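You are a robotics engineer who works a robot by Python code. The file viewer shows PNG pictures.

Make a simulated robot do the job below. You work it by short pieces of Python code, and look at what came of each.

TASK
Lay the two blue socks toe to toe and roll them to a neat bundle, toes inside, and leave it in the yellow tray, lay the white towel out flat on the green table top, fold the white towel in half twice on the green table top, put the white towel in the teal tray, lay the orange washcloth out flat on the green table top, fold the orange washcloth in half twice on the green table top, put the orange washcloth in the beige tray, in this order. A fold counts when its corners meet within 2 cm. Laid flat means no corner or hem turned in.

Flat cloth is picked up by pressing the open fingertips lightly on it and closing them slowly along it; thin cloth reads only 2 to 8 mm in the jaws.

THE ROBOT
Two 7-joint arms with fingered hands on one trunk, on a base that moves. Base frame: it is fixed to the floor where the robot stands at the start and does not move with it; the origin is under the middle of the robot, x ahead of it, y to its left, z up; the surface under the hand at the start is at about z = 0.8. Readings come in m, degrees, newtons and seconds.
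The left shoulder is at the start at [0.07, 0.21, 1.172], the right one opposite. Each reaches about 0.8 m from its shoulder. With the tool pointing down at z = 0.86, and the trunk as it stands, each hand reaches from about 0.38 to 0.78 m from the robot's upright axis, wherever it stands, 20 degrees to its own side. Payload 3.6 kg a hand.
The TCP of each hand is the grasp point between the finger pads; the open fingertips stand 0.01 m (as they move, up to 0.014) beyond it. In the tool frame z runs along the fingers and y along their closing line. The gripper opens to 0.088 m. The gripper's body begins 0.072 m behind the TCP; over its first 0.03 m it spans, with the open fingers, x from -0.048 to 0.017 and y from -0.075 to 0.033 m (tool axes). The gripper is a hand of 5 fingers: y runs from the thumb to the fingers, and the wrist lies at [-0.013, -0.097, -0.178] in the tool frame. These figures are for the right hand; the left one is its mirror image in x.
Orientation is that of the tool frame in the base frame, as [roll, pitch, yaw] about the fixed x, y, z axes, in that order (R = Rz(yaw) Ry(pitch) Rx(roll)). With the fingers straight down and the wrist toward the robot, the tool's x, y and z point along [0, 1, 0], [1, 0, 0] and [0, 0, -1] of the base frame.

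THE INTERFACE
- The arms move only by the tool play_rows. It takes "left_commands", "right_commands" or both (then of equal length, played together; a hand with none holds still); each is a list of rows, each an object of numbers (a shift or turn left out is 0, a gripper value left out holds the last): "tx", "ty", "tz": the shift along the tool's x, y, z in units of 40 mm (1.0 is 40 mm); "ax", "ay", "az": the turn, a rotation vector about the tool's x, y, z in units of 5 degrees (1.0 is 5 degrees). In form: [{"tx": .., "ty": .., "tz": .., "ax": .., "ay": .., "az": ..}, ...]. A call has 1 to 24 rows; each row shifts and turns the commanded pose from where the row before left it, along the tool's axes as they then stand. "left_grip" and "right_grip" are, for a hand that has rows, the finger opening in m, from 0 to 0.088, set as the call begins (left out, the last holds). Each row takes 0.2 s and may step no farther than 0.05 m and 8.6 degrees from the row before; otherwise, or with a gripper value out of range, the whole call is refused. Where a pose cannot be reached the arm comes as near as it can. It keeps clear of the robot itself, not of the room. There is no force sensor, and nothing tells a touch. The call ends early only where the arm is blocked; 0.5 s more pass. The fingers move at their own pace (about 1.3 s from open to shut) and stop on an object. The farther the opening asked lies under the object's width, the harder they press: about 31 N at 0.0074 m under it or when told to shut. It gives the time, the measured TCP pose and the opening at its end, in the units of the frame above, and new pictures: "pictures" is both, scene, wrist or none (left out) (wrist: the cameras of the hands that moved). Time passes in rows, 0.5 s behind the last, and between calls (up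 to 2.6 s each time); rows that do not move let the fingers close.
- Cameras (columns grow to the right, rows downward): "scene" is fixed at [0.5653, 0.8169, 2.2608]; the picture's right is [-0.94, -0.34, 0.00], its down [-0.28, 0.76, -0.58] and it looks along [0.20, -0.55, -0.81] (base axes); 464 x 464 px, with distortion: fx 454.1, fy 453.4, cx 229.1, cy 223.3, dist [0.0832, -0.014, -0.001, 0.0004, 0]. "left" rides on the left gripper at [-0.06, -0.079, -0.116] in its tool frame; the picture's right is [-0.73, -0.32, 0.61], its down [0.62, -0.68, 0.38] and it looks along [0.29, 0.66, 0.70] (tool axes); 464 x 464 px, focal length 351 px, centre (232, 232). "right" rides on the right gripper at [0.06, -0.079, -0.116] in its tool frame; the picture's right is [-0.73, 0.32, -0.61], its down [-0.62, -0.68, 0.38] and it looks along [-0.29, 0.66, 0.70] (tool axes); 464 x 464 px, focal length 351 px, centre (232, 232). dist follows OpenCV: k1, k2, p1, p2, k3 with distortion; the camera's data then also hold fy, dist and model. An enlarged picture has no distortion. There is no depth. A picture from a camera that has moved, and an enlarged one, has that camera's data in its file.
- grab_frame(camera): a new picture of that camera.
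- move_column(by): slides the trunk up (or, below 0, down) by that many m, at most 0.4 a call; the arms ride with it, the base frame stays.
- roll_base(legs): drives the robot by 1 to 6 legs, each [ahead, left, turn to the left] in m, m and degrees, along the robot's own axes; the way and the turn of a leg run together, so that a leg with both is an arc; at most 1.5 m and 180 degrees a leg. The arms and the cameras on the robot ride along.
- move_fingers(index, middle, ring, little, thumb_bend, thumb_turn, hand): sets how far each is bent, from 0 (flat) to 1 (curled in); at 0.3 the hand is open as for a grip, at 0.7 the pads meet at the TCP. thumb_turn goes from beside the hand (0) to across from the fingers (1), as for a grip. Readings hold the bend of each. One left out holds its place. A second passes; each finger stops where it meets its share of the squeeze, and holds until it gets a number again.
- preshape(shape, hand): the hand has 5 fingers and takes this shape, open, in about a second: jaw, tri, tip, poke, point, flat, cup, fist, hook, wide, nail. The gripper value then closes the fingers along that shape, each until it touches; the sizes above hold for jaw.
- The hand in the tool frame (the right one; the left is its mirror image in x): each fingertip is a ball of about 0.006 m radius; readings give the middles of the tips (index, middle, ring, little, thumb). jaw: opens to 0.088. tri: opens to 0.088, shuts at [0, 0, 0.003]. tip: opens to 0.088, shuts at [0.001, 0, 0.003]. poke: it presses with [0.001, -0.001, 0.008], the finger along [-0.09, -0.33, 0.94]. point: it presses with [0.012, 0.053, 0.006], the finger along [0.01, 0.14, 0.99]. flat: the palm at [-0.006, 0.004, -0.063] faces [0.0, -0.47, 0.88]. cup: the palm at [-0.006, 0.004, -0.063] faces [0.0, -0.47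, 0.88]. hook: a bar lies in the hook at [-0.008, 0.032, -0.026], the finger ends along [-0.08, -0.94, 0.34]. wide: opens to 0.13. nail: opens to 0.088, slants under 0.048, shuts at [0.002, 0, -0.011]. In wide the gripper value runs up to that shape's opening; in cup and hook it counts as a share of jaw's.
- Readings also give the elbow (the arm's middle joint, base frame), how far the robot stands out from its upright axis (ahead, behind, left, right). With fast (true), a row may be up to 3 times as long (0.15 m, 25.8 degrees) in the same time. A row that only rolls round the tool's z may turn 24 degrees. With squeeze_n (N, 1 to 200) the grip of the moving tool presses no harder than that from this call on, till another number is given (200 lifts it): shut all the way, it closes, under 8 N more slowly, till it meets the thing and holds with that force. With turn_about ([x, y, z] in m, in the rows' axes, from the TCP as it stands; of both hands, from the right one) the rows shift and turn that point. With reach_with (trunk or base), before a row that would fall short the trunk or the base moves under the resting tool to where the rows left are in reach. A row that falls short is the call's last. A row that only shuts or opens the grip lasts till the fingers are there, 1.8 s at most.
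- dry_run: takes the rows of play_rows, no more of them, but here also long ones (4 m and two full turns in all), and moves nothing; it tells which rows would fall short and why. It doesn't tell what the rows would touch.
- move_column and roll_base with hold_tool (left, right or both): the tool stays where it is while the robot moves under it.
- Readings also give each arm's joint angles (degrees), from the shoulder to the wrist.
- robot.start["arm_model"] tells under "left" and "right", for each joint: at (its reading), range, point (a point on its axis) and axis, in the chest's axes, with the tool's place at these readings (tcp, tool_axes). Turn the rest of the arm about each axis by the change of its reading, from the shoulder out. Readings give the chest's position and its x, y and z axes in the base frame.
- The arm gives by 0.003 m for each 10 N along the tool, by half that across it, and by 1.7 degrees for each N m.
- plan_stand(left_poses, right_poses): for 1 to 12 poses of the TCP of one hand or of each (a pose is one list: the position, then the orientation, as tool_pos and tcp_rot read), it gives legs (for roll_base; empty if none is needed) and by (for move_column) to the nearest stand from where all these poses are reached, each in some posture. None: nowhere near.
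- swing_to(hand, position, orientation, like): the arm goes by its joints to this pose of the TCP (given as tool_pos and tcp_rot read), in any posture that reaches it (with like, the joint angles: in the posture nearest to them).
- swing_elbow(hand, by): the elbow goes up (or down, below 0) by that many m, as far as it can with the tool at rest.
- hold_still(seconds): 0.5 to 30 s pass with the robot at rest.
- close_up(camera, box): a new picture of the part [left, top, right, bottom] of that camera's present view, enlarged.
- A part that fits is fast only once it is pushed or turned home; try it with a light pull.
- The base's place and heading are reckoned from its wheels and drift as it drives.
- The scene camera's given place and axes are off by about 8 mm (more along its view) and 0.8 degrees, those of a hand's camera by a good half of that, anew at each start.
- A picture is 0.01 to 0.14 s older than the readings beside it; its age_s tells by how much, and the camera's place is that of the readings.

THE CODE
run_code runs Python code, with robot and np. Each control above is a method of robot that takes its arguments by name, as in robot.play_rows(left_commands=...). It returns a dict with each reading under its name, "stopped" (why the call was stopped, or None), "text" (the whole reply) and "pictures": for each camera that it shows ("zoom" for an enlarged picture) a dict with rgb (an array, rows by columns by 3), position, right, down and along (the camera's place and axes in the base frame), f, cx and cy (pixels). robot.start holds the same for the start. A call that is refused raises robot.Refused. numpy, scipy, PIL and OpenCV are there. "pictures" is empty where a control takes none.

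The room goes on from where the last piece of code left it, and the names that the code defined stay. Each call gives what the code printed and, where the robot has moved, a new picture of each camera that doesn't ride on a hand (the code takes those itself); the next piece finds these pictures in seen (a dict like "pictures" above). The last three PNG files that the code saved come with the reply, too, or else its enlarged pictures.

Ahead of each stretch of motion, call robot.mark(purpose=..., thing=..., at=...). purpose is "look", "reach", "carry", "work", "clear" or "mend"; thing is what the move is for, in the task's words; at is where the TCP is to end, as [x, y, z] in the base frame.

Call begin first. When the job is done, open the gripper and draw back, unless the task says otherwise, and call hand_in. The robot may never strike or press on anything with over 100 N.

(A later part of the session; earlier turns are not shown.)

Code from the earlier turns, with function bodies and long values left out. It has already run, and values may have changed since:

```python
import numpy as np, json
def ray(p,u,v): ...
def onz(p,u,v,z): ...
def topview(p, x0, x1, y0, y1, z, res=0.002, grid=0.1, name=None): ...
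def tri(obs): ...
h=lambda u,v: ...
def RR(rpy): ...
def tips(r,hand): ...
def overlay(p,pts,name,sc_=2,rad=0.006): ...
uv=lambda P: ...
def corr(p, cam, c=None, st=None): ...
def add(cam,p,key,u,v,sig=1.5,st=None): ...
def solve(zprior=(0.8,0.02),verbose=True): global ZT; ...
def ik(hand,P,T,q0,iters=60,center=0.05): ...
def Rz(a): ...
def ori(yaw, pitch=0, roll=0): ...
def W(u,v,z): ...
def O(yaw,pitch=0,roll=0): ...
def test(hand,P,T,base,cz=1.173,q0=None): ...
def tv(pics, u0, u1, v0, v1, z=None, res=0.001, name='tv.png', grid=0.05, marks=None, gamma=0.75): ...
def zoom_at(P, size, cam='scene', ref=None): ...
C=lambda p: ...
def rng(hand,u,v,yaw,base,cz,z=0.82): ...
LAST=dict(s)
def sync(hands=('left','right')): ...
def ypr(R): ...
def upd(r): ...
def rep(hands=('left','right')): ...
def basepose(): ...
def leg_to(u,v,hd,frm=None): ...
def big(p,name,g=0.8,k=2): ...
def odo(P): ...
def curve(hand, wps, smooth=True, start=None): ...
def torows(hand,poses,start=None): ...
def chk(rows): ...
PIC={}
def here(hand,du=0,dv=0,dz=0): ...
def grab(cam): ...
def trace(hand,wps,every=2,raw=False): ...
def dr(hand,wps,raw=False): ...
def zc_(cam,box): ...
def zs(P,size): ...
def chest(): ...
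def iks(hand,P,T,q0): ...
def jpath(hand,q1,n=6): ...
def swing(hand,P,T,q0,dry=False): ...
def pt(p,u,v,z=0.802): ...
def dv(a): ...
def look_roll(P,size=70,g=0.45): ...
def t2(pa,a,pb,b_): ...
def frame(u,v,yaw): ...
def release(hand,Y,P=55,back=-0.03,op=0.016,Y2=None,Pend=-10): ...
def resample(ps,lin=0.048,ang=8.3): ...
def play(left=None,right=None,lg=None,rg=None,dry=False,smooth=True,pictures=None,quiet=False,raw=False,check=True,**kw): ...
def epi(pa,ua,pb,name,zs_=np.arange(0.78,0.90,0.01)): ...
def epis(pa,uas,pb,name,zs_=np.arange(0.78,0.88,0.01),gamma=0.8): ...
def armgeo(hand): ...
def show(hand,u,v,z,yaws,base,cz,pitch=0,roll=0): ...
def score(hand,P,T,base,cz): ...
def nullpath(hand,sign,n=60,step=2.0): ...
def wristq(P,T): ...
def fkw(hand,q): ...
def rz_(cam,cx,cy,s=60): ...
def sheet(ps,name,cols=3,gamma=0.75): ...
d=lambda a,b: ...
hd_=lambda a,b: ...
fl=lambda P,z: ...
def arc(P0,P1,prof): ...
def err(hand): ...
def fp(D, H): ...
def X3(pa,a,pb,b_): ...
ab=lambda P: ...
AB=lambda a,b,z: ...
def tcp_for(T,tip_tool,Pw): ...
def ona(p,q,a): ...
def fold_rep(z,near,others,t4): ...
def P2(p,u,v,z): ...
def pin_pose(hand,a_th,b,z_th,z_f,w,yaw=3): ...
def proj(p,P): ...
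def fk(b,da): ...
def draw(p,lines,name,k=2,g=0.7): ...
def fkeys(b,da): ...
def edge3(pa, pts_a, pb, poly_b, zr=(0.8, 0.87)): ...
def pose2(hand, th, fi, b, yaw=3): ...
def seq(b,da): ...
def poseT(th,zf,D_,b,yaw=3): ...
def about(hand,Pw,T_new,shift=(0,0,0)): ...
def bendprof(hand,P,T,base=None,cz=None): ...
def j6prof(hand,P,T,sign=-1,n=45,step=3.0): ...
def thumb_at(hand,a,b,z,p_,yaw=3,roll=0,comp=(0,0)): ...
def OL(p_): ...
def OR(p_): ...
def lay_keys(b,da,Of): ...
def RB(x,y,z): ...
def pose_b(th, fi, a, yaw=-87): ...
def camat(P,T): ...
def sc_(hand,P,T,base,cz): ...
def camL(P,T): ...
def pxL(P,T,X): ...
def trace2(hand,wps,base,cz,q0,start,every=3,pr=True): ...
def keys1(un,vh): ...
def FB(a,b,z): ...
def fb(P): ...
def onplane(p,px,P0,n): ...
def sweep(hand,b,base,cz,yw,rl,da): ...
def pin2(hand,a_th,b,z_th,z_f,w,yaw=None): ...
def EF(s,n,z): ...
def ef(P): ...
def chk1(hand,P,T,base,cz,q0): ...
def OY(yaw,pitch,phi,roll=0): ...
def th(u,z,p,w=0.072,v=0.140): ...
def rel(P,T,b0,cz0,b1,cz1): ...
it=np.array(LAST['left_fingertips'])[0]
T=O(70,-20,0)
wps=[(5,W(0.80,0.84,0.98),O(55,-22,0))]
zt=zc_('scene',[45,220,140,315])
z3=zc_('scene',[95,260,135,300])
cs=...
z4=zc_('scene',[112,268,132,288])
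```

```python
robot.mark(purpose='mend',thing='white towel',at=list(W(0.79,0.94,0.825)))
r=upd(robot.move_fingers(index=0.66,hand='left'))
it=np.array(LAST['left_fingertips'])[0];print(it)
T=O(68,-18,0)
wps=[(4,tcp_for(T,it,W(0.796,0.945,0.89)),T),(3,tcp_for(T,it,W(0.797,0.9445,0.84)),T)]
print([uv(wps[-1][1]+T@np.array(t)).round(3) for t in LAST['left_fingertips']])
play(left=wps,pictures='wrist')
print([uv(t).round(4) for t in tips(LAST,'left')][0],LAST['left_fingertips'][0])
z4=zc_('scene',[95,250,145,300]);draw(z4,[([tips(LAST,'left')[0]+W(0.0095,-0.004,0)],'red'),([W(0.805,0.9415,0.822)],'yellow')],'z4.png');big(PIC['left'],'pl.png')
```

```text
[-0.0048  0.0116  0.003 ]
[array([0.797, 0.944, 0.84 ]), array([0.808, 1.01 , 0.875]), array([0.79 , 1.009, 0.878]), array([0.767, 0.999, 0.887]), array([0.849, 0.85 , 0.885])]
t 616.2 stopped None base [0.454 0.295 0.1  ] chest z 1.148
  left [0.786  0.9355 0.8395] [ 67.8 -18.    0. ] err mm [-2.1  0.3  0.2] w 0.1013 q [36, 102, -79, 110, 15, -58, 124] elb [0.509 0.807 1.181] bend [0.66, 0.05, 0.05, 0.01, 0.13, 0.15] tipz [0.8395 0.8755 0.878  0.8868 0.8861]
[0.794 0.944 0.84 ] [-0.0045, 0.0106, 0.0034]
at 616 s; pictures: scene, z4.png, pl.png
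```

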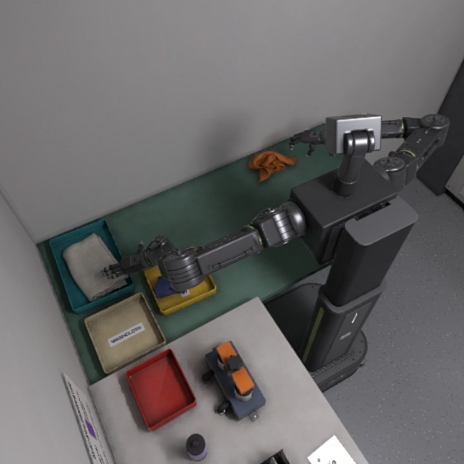

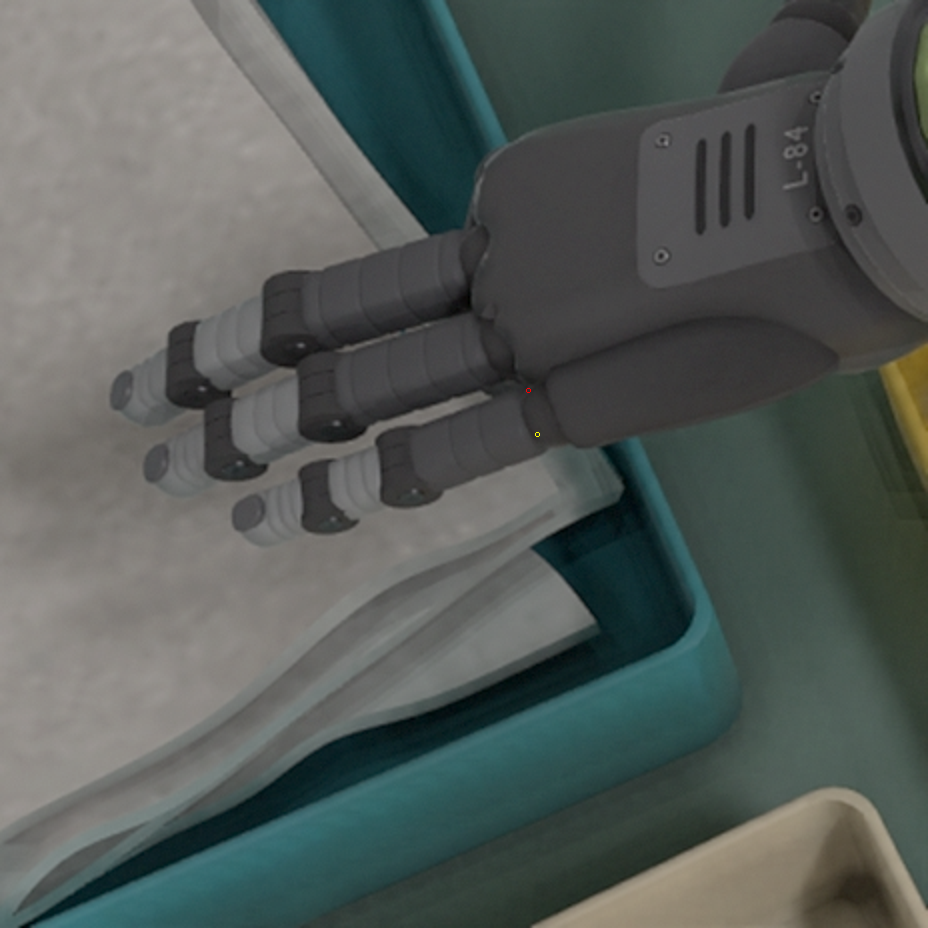

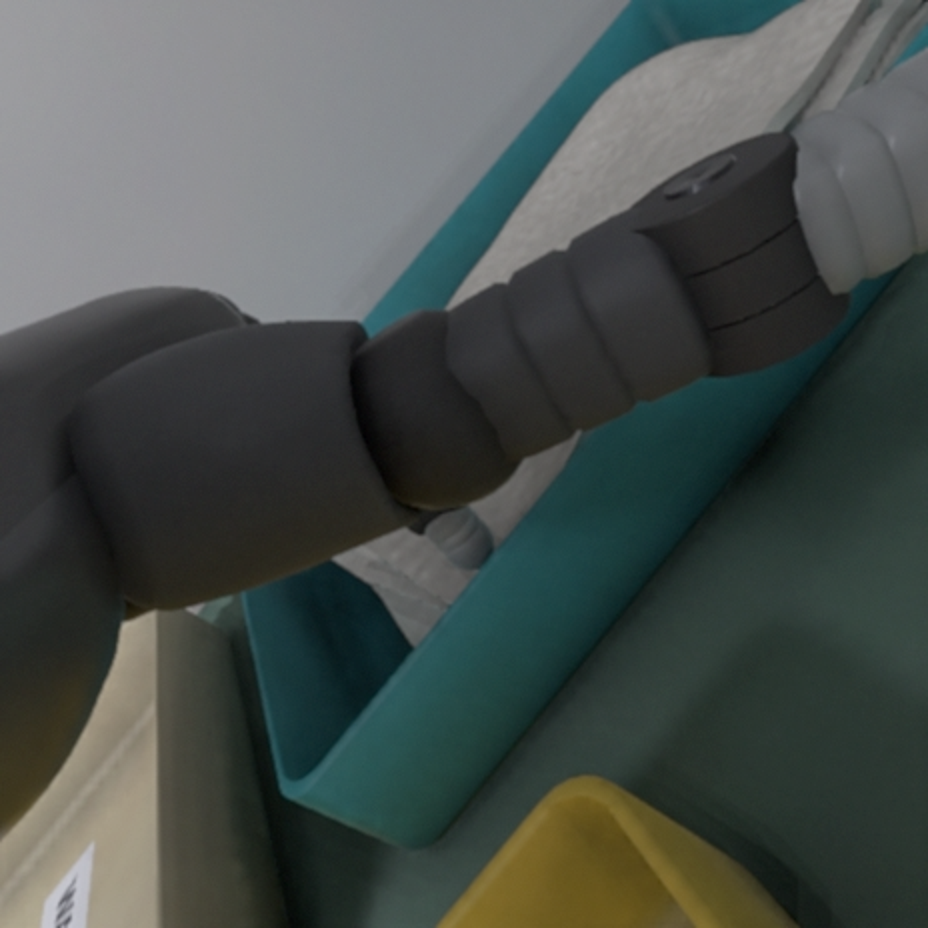

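```python
pl=PIC['left'];print([uv(P2(pl,a,b,0.835)).round(4) for a,b in [(490,560),(315,770),(590,432)]])
it=np.array(LAST['left_fingertips'])[0]
play(left=[(4,tcp_for(T,it,W(0.797,0.9455,0.8215)),T)])
print(uv(tips(LAST,'left')[0]).round(4),tips(LAST,'left')[0][2],LAST['left_fingertips'][0])
z4=zc_('scene',[112,265,137,290]);big(z4,'z4.png',0.6)
```

```text
[array([0.796, 0.938, 0.835]), array([0.738, 0.94 , 0.835]), array([0.831, 0.939, 0.835])]
t 617.4 stopped None base [0.454 0.295 0.1  ] chest z 1.1492
  left [0.7872 0.9381 0.823 ] [ 67.9 -18.    0. ] err mm [-1.5  1.2  1.5] w 0.1013 q [35, 100, -81, 107, 13, -58, 126] elb [0.516 0.814 1.171] bend [0.66, 0.05, 0.05, 0.01, 0.13, 0.15] tipz [0.823  0.859  0.8615 0.8703 0.8696]
[0.796 0.947 0.823] 0.8230419879849709 [-0.0045, 0.0106, 0.0034]
at 617 s; pictures: scene, z4.png
```

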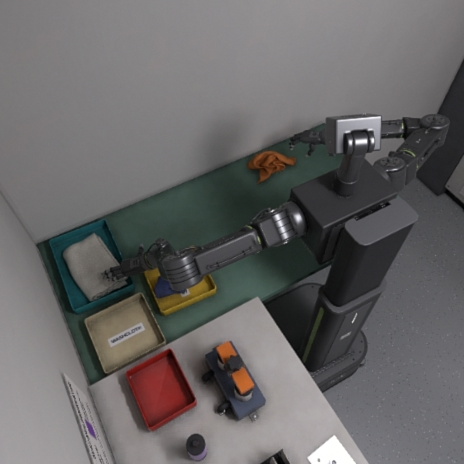

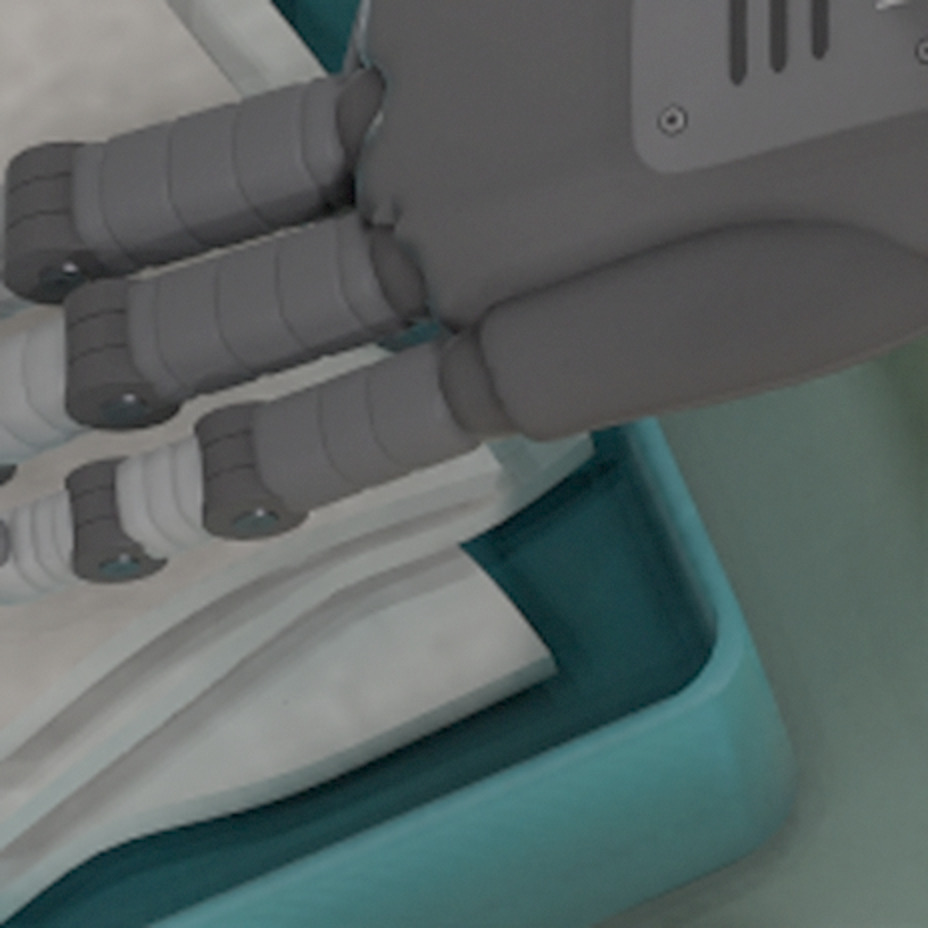

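```python
play(left=[(1,tcp_for(T,it,W(0.796,0.9455,0.820)),T),(5,tcp_for(T,it,W(0.781,0.9495,0.820)),T)])
print(uv(tips(LAST,'left')[0]).round(4),tips(LAST,'left')[0][2],LAST['left_fingertips'][0])
z4=zc_('scene',[112,265,137,290]);big(z4,'z4.png',0.6)
```

```text
t 619.1 stopped None base [0.454 0.295 0.1  ] chest z 1.1492
  left [0.771  0.9415 0.8202] [ 67.8 -18.    0. ] err mm [-1.7  0.7  0.2] w 0.1013 q [34, 102, -82, 108, 11, -56, 129] elb [0.509 0.81  1.18 ] bend [0.66, 0.05, 0.05, 0.01, 0.13, 0.15] tipz [0.8202 0.8562 0.8587 0.8675 0.8668]
[0.779 0.95  0.82 ] 0.8202419879849709 [-0.0045, 0.0106, 0.0034]
at 619 s; pictures: scene, z4.png
```

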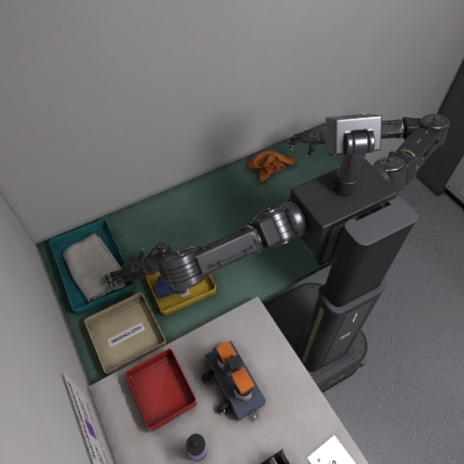

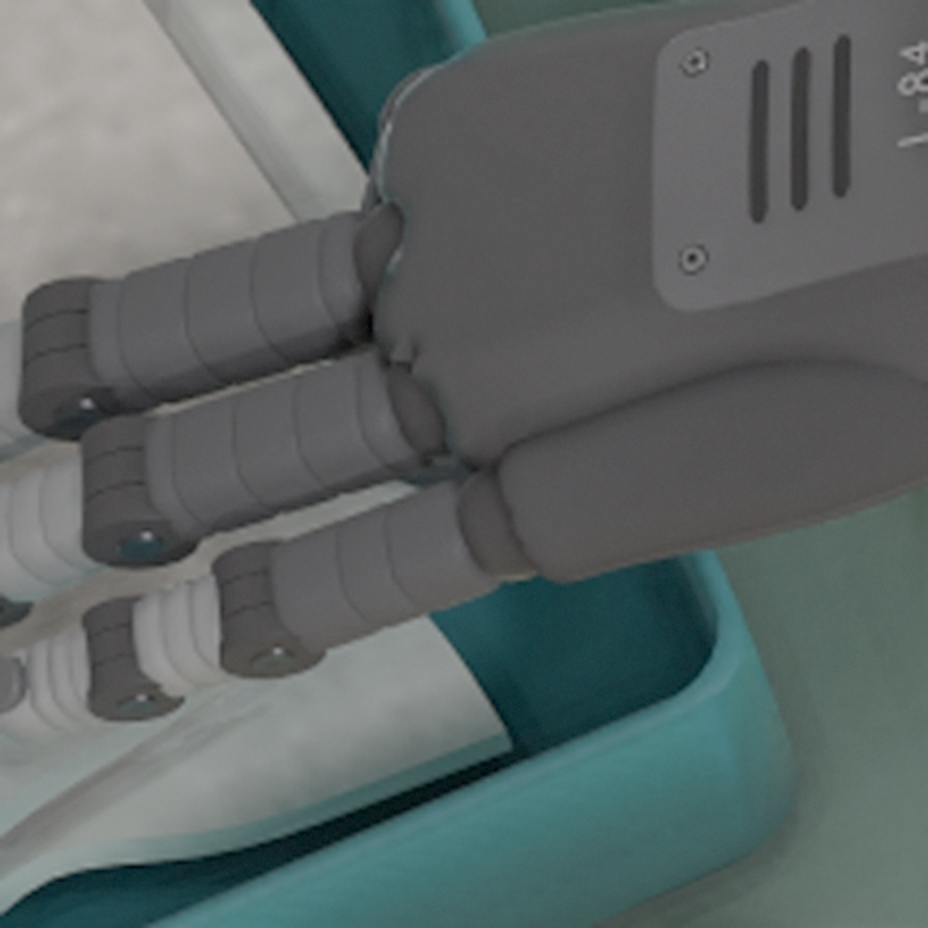

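```python
play(left=[(2,tcp_for(T,it,W(0.777,0.9465,0.820)),T),(2,tcp_for(T,it,W(0.777,0.947,0.835)),T),(2,tcp_for(T,it,W(0.785,0.945,0.875)),T),(4,W(0.81,0.86,0.96),O(58,-20,0))])
zt=zc_('scene',[45,220,140,315]);big(zt,'zt.png')
z4=zc_('scene',[107,263,137,293]);big(z4,'z4.png',0.6)
```

```text
t 621.7 stopped None base [0.454 0.295 0.1  ] chest z 1.1492
  left [0.8074 0.862  0.9613] [ 58.2 -20.    0.1] err mm [-2.6  2.   1.3] w 0.1013 q [38, 116, -64, 130, 26, -65, 111] elb [0.467 0.792 1.241] bend [0.66, 0.05, 0.05, 0.01, 0.13, 0.15] tipz [0.9617 1.     1.0022 1.0104 1.0058]
at 622 s; pictures: scene, zt.png, z4.png
```

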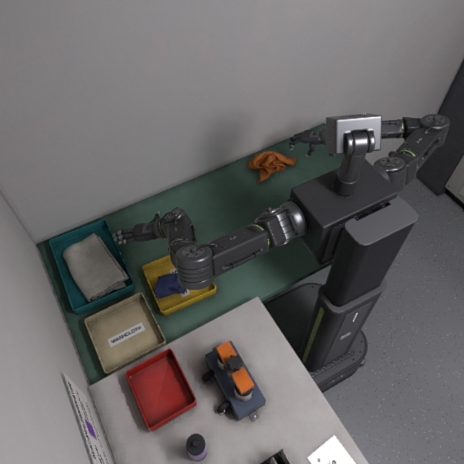

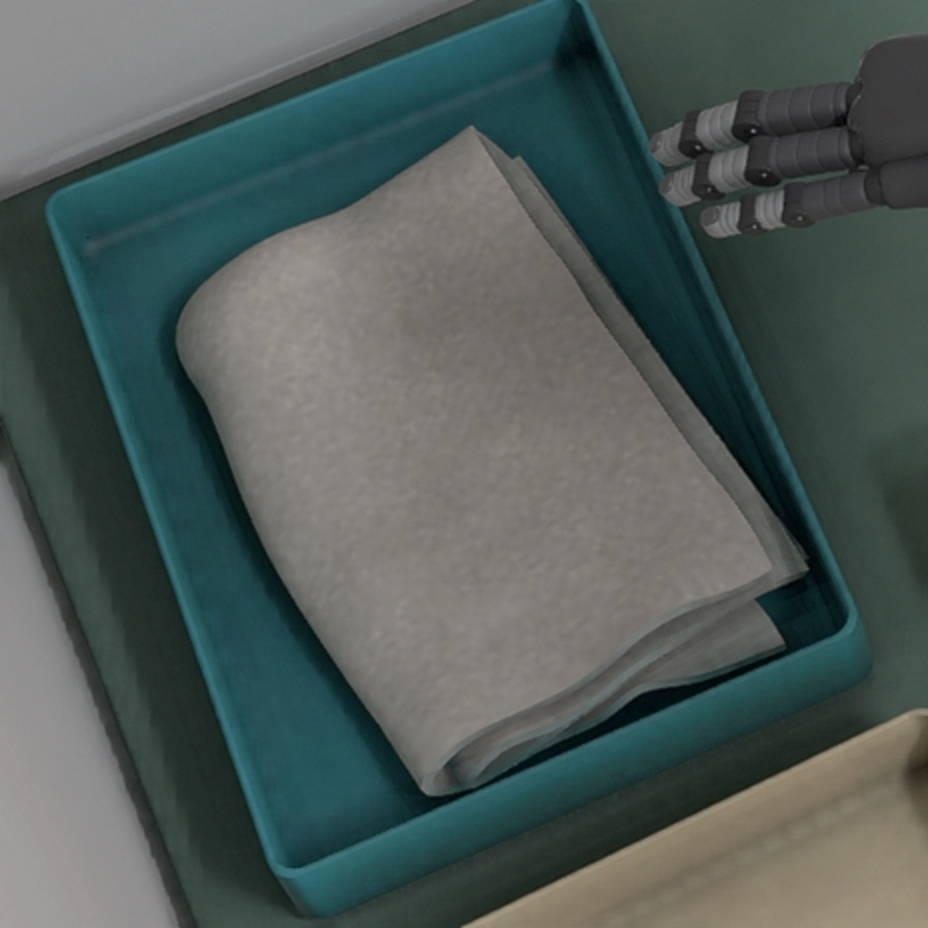

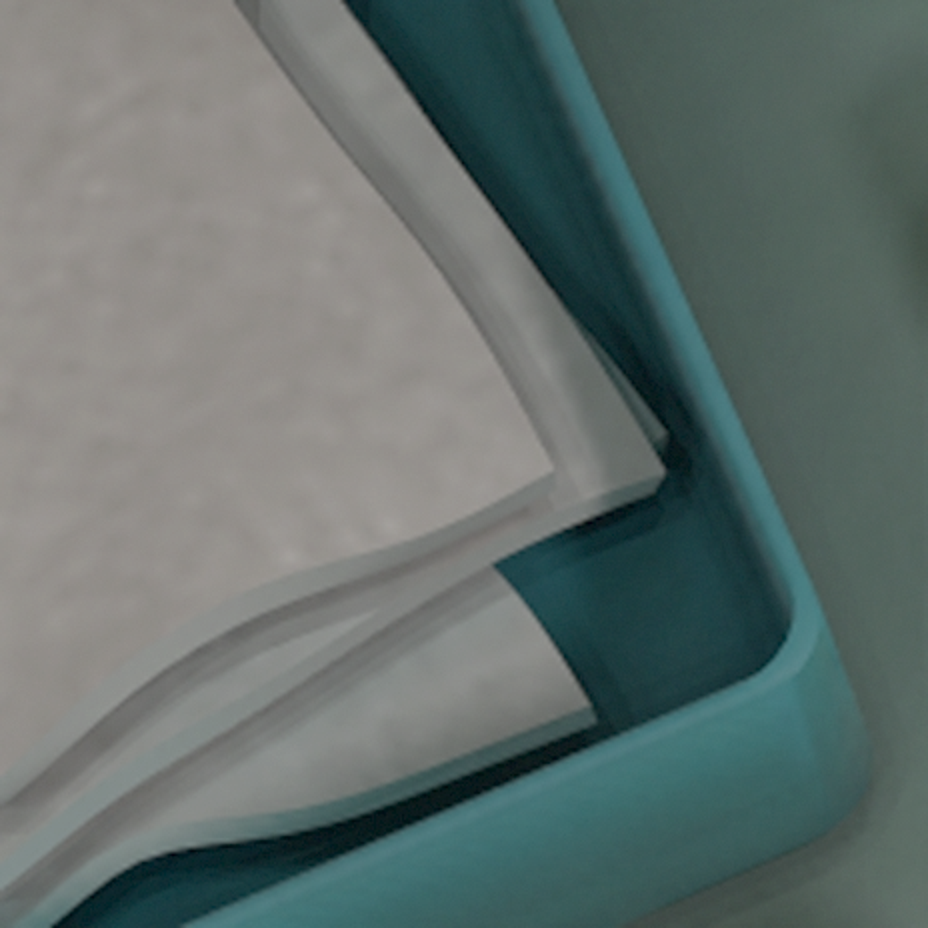

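```python
cs={nm:uv(P2(z4,a,b,z)) for nm,(a,b),z in [('top',(553,468),0.822),('2nd',(665,472),0.816),('3rd',(668,435),0.810),('bot',(596,708),0.8075)]}
for k,v in cs.items():print(k,v.round(4),[round(float(np.linalg.norm((v-w)[:2])),4) for w in cs.values()])
z5=zc_('scene',[82,272,122,312]);big(z5,'z5.png',0.6)
z6=zc_('scene',[80,225,120,265]);big(z6,'z6.png',0.6)
pl=grab('left');big(pl,'pl.png')
```

```text
top [0.785 0.946 0.822] [0.0, 0.0114, 0.0149, 0.024]
2nd [0.782 0.935 0.816] [0.0114, 0.0, 0.0085, 0.0269]
3rd [0.79  0.932 0.81 ] [0.0149, 0.0085, 0.0, 0.035]
bot [0.762 0.953 0.808] [0.024, 0.0269, 0.035, 0.0]
at 622 s; pictures: z5.png, z6.png, pl.png
```

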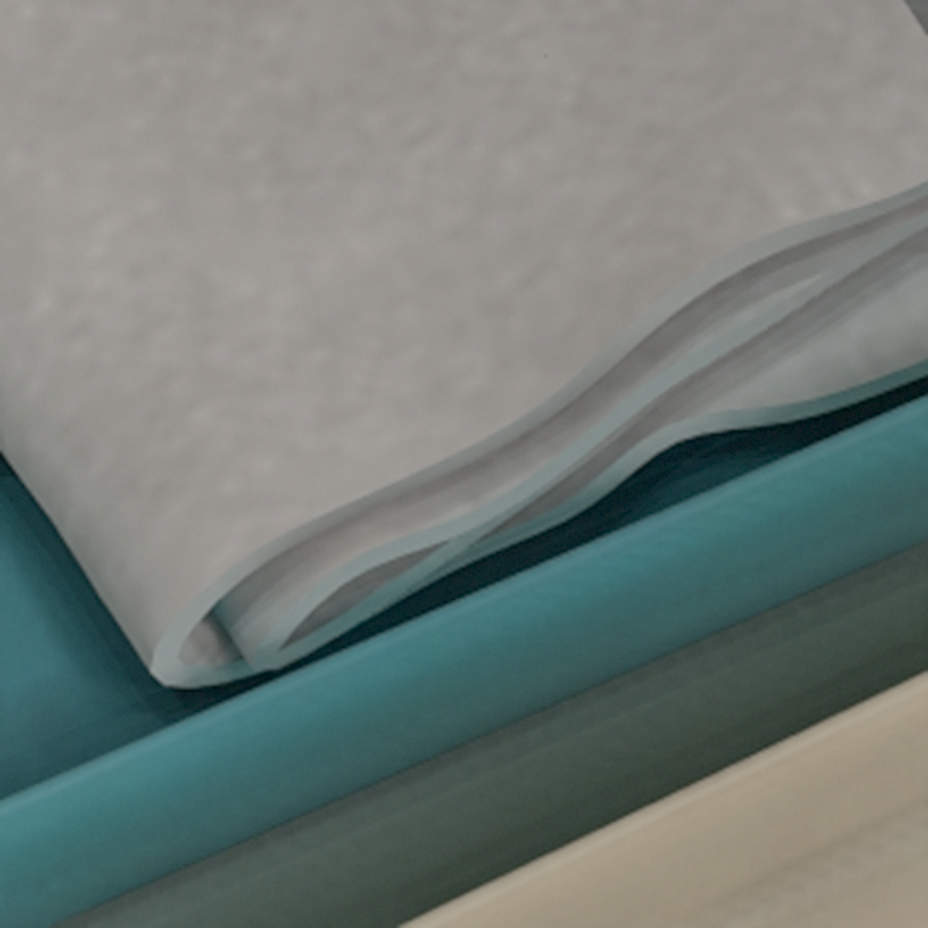

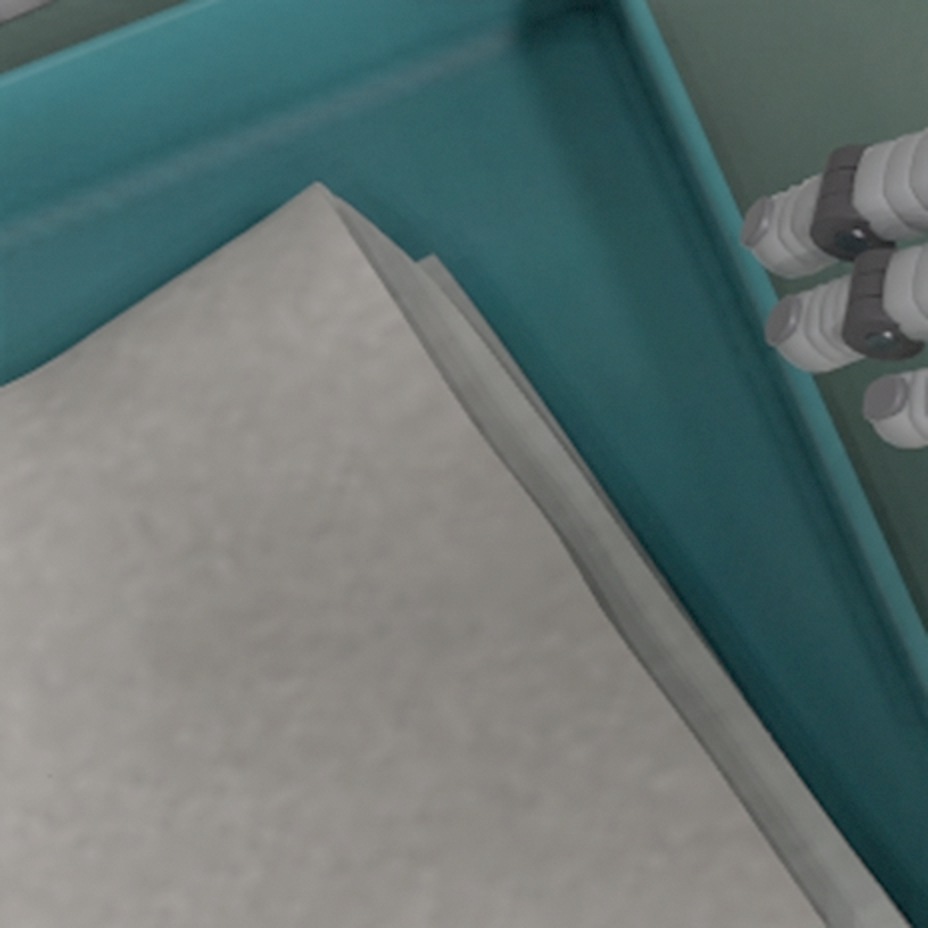

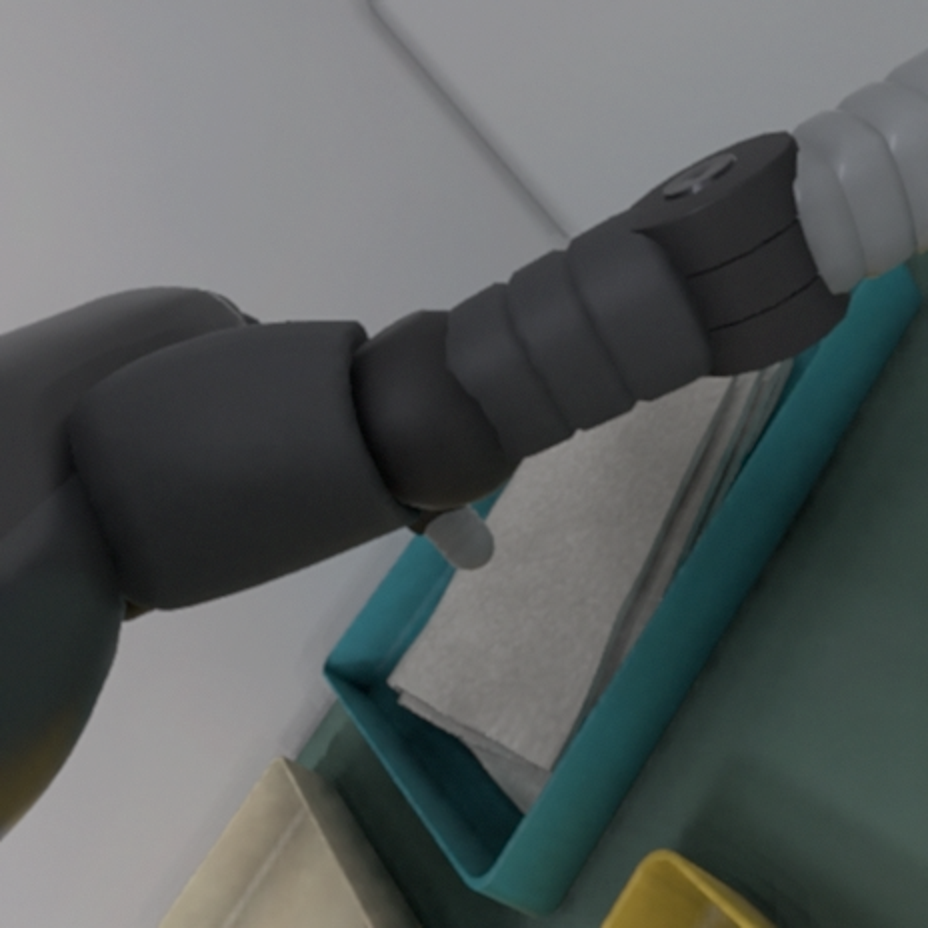

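```python
OFF=W(-0.0095,0.0045,0)
robot.mark(purpose='mend',thing='white towel',at=list(W(0.765,0.94,0.815)))
def IT(u,v,z): return tcp_for(T,it,W(u,v,z)+OFF+W(0.0015,-0.001,0))
play(left=[(4,IT(0.77,0.955,0.885),T),(3,IT(0.7675,0.9595,0.828),T),(3,IT(0.7675,0.9595,0.8122),T)])
print(uv(tips(LAST,'left')[0]-OFF).round(4),tips(LAST,'left')[0][2],LAST['left_fingertips'][0])
z4=zc_('scene',[107,268,137,298]);big(z4,'z4.png',0.6)
```

```text
t 624.1 stopped None base [0.454 0.295 0.1  ] chest z 1.1492
  left [0.7501 0.9551 0.8126] [ 67.8 -18.2  -0.1] err mm [-1.1  0.7  0.4] w 0.1014 q [36, 103, -88, 107, 8, -53, 133] elb [0.499 0.81  1.183] bend [0.66, 0.05, 0.05, 0.01, 0.13, 0.15] tipz [0.8127 0.8489 0.8513 0.86   0.8592]
[0.768 0.959 0.813] 0.8126886990155582 [-0.0045, 0.0106, 0.0034]
at 624 s; pictures: scene, z4.png
```

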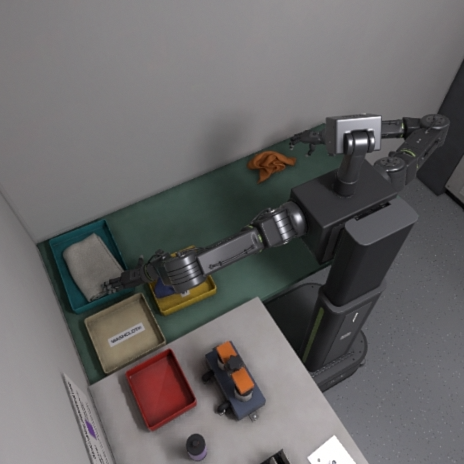

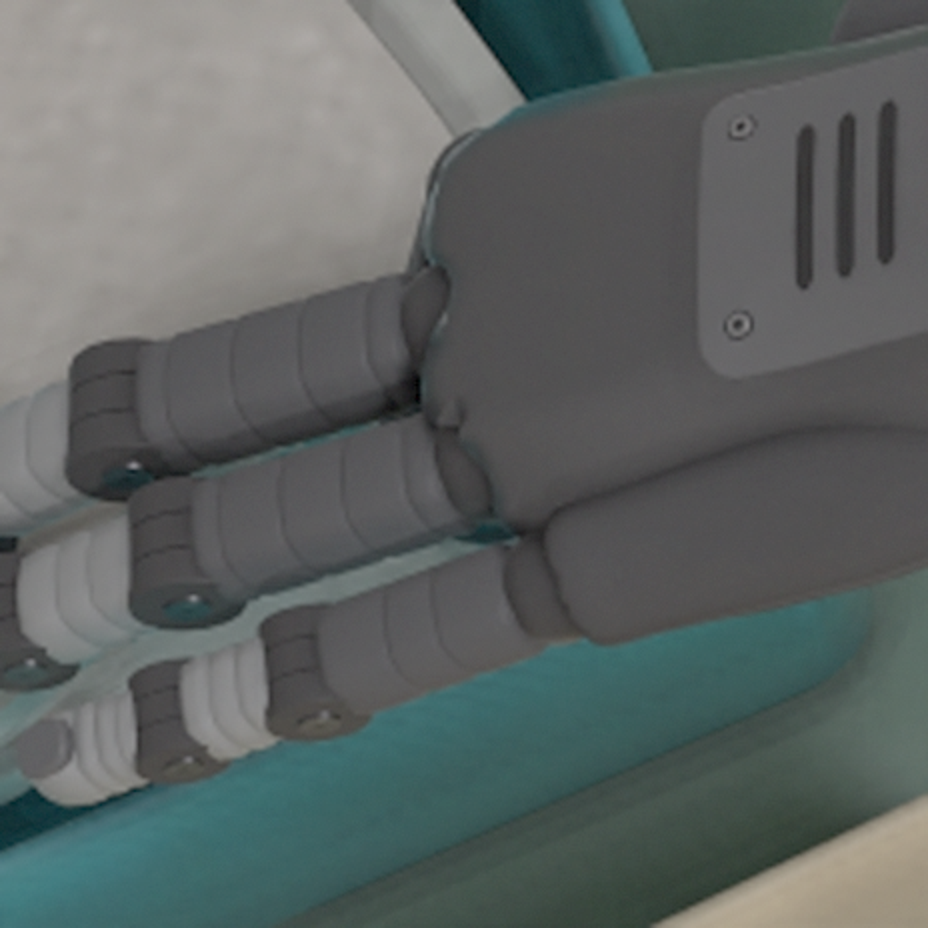

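```python
play(left=[(1,IT(0.7675,0.959,0.811),T),(7,IT(0.779,0.9415,0.811),T)])
print(uv(tips(LAST,'left')[0]-OFF).round(4),tips(LAST,'left')[0][2],LAST['left_fingertips'][0])
z4=zc_('scene',[92,268,137,313]);big(z4,'z5.png',0.6)
play(left=[(2,IT(0.779,0.9418,0.818),T),(2,IT(0.775,0.943,0.835),T),(2,IT(0.778,0.94,0.88),T),(4,W(0.81,0.86,0.96),O(58,-20,0))])
zt=zc_('scene',[45,220,140,315]);big(zt,'zt.png')
z4=zc_('scene',[107,263,137,293]);big(z4,'z4.png',0.6)
```

```text
t 626.1 stopped None base [0.454 0.295 0.1  ] chest z 1.1478
  left [0.7606 0.9395 0.8111] [ 67.8 -18.4   0. ] err mm [-2.1  3.1  0.1] w 0.1023 q [37, 102, -87, 109, 9, -57, 132] elb [0.508 0.808 1.175] bend [0.64, 0.05, 0.05, 0.01, 0.13, 0.15] tipz [0.8113 0.8477 0.85   0.8587 0.8573]
[0.78  0.945 0.811] 0.8112814809288752 [-0.0057, 0.0129, 0.0041]
t 628.7 stopped None base [0.454 0.295 0.1  ] chest z 1.1472
  left [0.8094 0.8619 0.9582] [ 58.1 -19.9   0.2] err mm [-0.6  1.9 -1.8] w 0.1014 q [40, 115, -66, 130, 26, -65, 110] elb [0.468 0.797 1.237] bend [0.66, 0.05, 0.05, 0.01, 0.13, 0.15] tipz [0.9586 0.9968 0.999  1.0073 1.0026]
at 629 s; pictures: scene, z5.png, zt.png, z4.png
```

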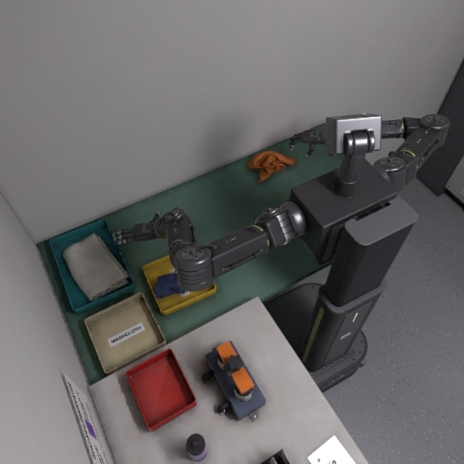

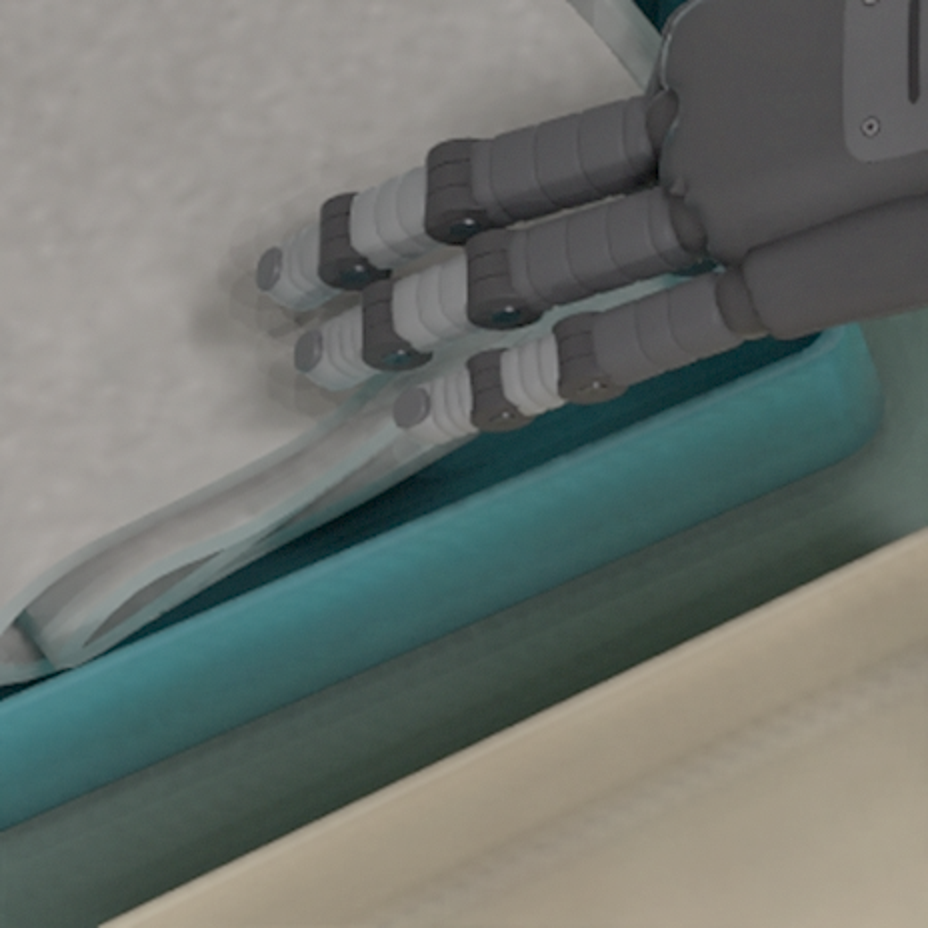

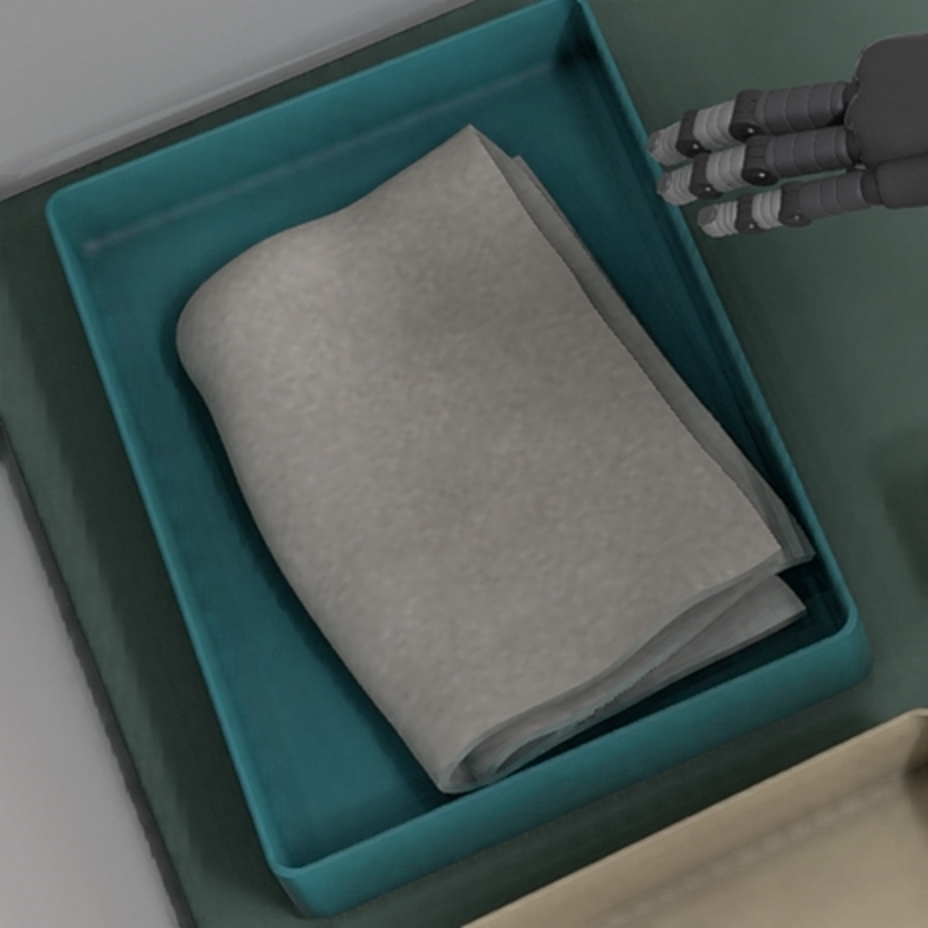

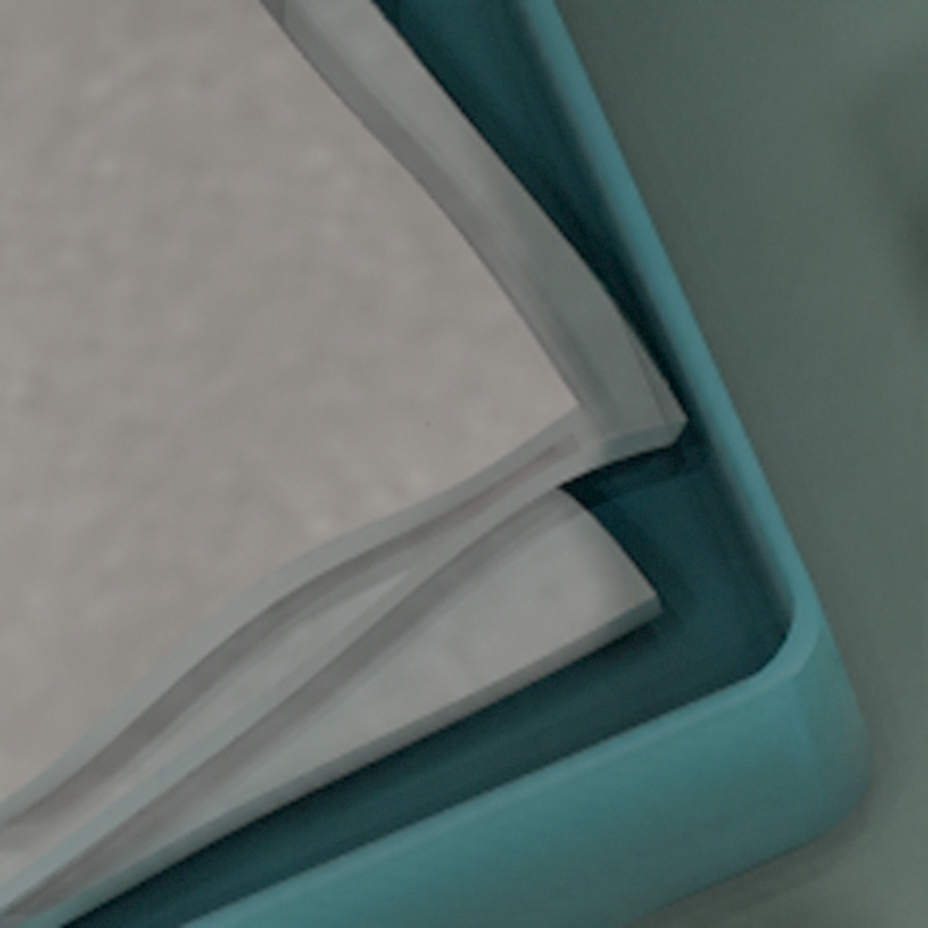

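```python
cs={nm:uv(P2(z4,a,b,z)) for nm,(a,b),z in [('top',(578,405),0.823),('2nd',(675,425),0.817),('3rd',(686,420),0.812),('bot',(659,597),0.8075)]}
for k,v in cs.items():print(k,v.round(4),[round(float(np.linalg.norm((v-w)[:2])),4) for w in cs.values()])
zz=zc_('left',[215,330,325,440]);big(zz,'zz.png',0.6)
```

```text
top [0.791 0.94  0.823] [0.0, 0.0098, 0.01, 0.019]
2nd [0.787 0.931 0.817] [0.0098, 0.0, 0.0032, 0.018]
3rd [0.79  0.93  0.812] [0.01, 0.0032, 0.0, 0.0211]
bot [0.772 0.941 0.808] [0.019, 0.018, 0.0211, 0.0]
at 629 s; pictures: zz.png
```

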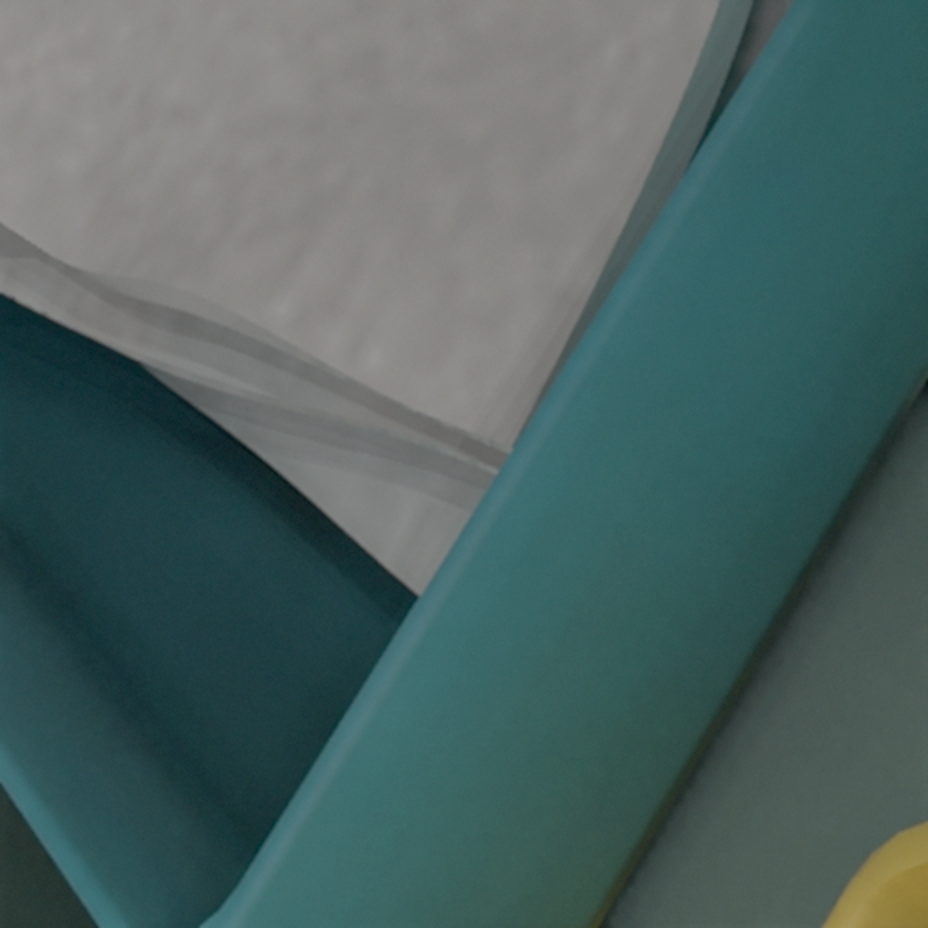

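```python
def ray_(p,a,b):
    P=P2(p,a,b,0.8);C=np.array(p['position']);return C,(P-C)/np.linalg.norm(P-C)
def hemx(pw,px,ps,l0,l1,off):
    C,dv=ray_(pw,*px);S,a=ray_(ps,*l0);_,b=ray_(ps,*l1);n=np.cross(a,b);S=S+off
    t=(S-C)@n/(dv@n);return C+t*dv-off
print('bot',uv(hemx(zz,(418,595),z4,(659,597),(400,727),OFF)).round(4))
print('top',uv(hemx(zz,(505,447),z4,(578,405),(430,493),OFF)).round(4))
print('2nd',uv(hemx(zz,(497,476),z4,(560,452),(430,535),OFF)).round(4))
```

```text
bot [0.773 0.965 0.805]
top [0.791 0.948 0.821]
2nd [0.788 0.95  0.818]
at 629 s; pictures: none, as the robot has not moved
```

```python
play(left=[(4,IT(0.776,0.956,0.885),T),(3,IT(0.7735,0.962,0.828),T),(3,IT(0.7735,0.962,0.8115),T),(6,IT(0.7785,0.947,0.8112),T)])
print(uv(tips(LAST,'left')[0]-OFF).round(4),tips(LAST,'left')[0][2],LAST['left_fingertips'][0])
z4=zc_('scene',[82,258,137,313]);big(z4,'z5.png',0.6)
```

```text
t 632.3 stopped None base [0.454 0.295 0.1  ] chest z 1.1472
  left [0.7611 0.944  0.8107] [ 67.6 -18.4  -0.2] err mm [-1.1  2.1 -0.5] w 0.1029 q [37, 102, -88, 108, 9, -56, 131] elb [0.504 0.812 1.175] bend [0.63, 0.05, 0.05, 0.01, 0.13, 0.15] tipz [0.8109 0.8472 0.8496 0.8582 0.8572]
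[0.781 0.95  0.811] 0.8108990892565437 [-0.0051, 0.0132, 0.0042]
at 632 s; pictures: scene, z5.png
```

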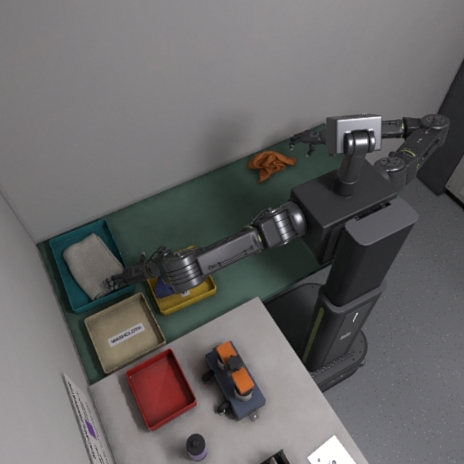

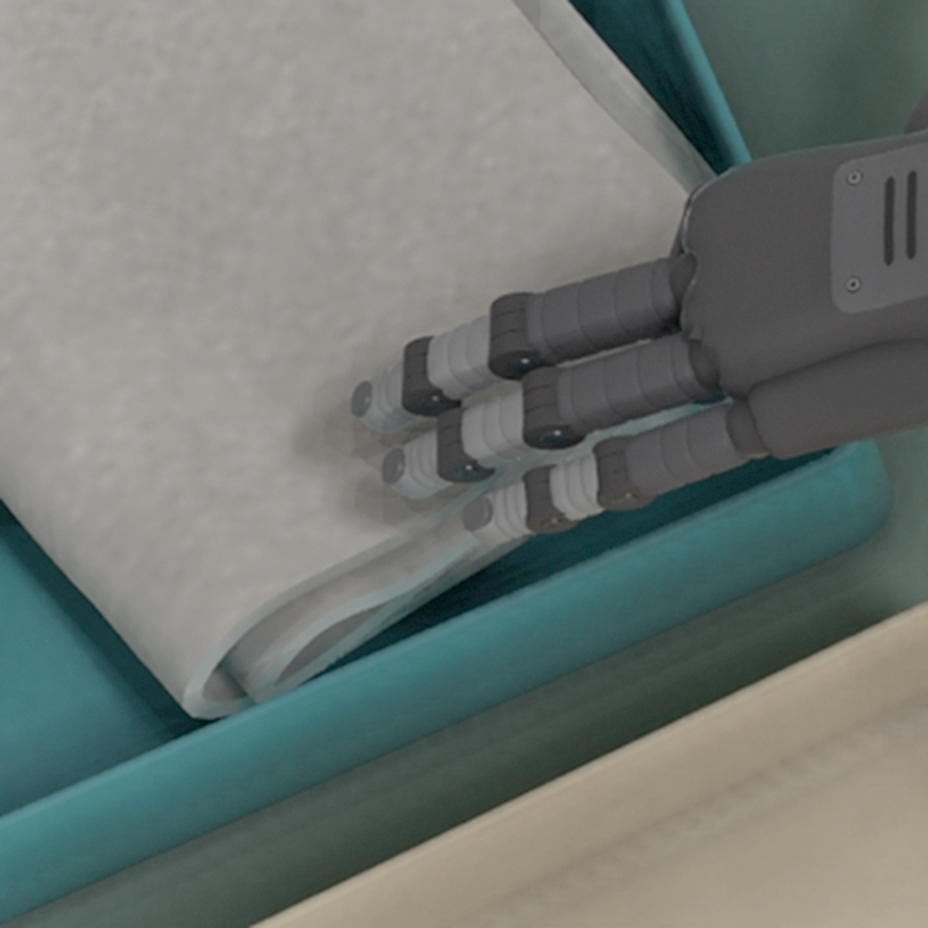

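```python
robot.mark(purpose='clear',thing='white towel',at=list(W(0.81,0.86,0.96)))
play(left=[(2,IT(0.7785,0.9485,0.818),T),(2,IT(0.774,0.949,0.835),T),(2,IT(0.778,0.944,0.88),T),(4,W(0.81,0.86,0.96),O(58,-20,0))])
zt=zc_('scene',[45,220,140,315]);big(zt,'zt.png')
z4=zc_('scene',[107,263,137,293]);big(z4,'z4.png',0.6)
```

```text
t 634.8 stopped None base [0.454 0.295 0.1  ] chest z 1.1472
  left [0.8097 0.8622 0.9601] [ 58.2 -20.1   0.2] err mm [-0.3  2.2  0.1] w 0.1016 q [41, 114, -66, 130, 26, -65, 109] elb [0.468 0.799 1.234] bend [0.66, 0.05, 0.05, 0.01, 0.13, 0.15] tipz [0.9606 0.999  1.0011 1.0094 1.0043]
at 635 s; pictures: scene, zt.png, z4.png
```

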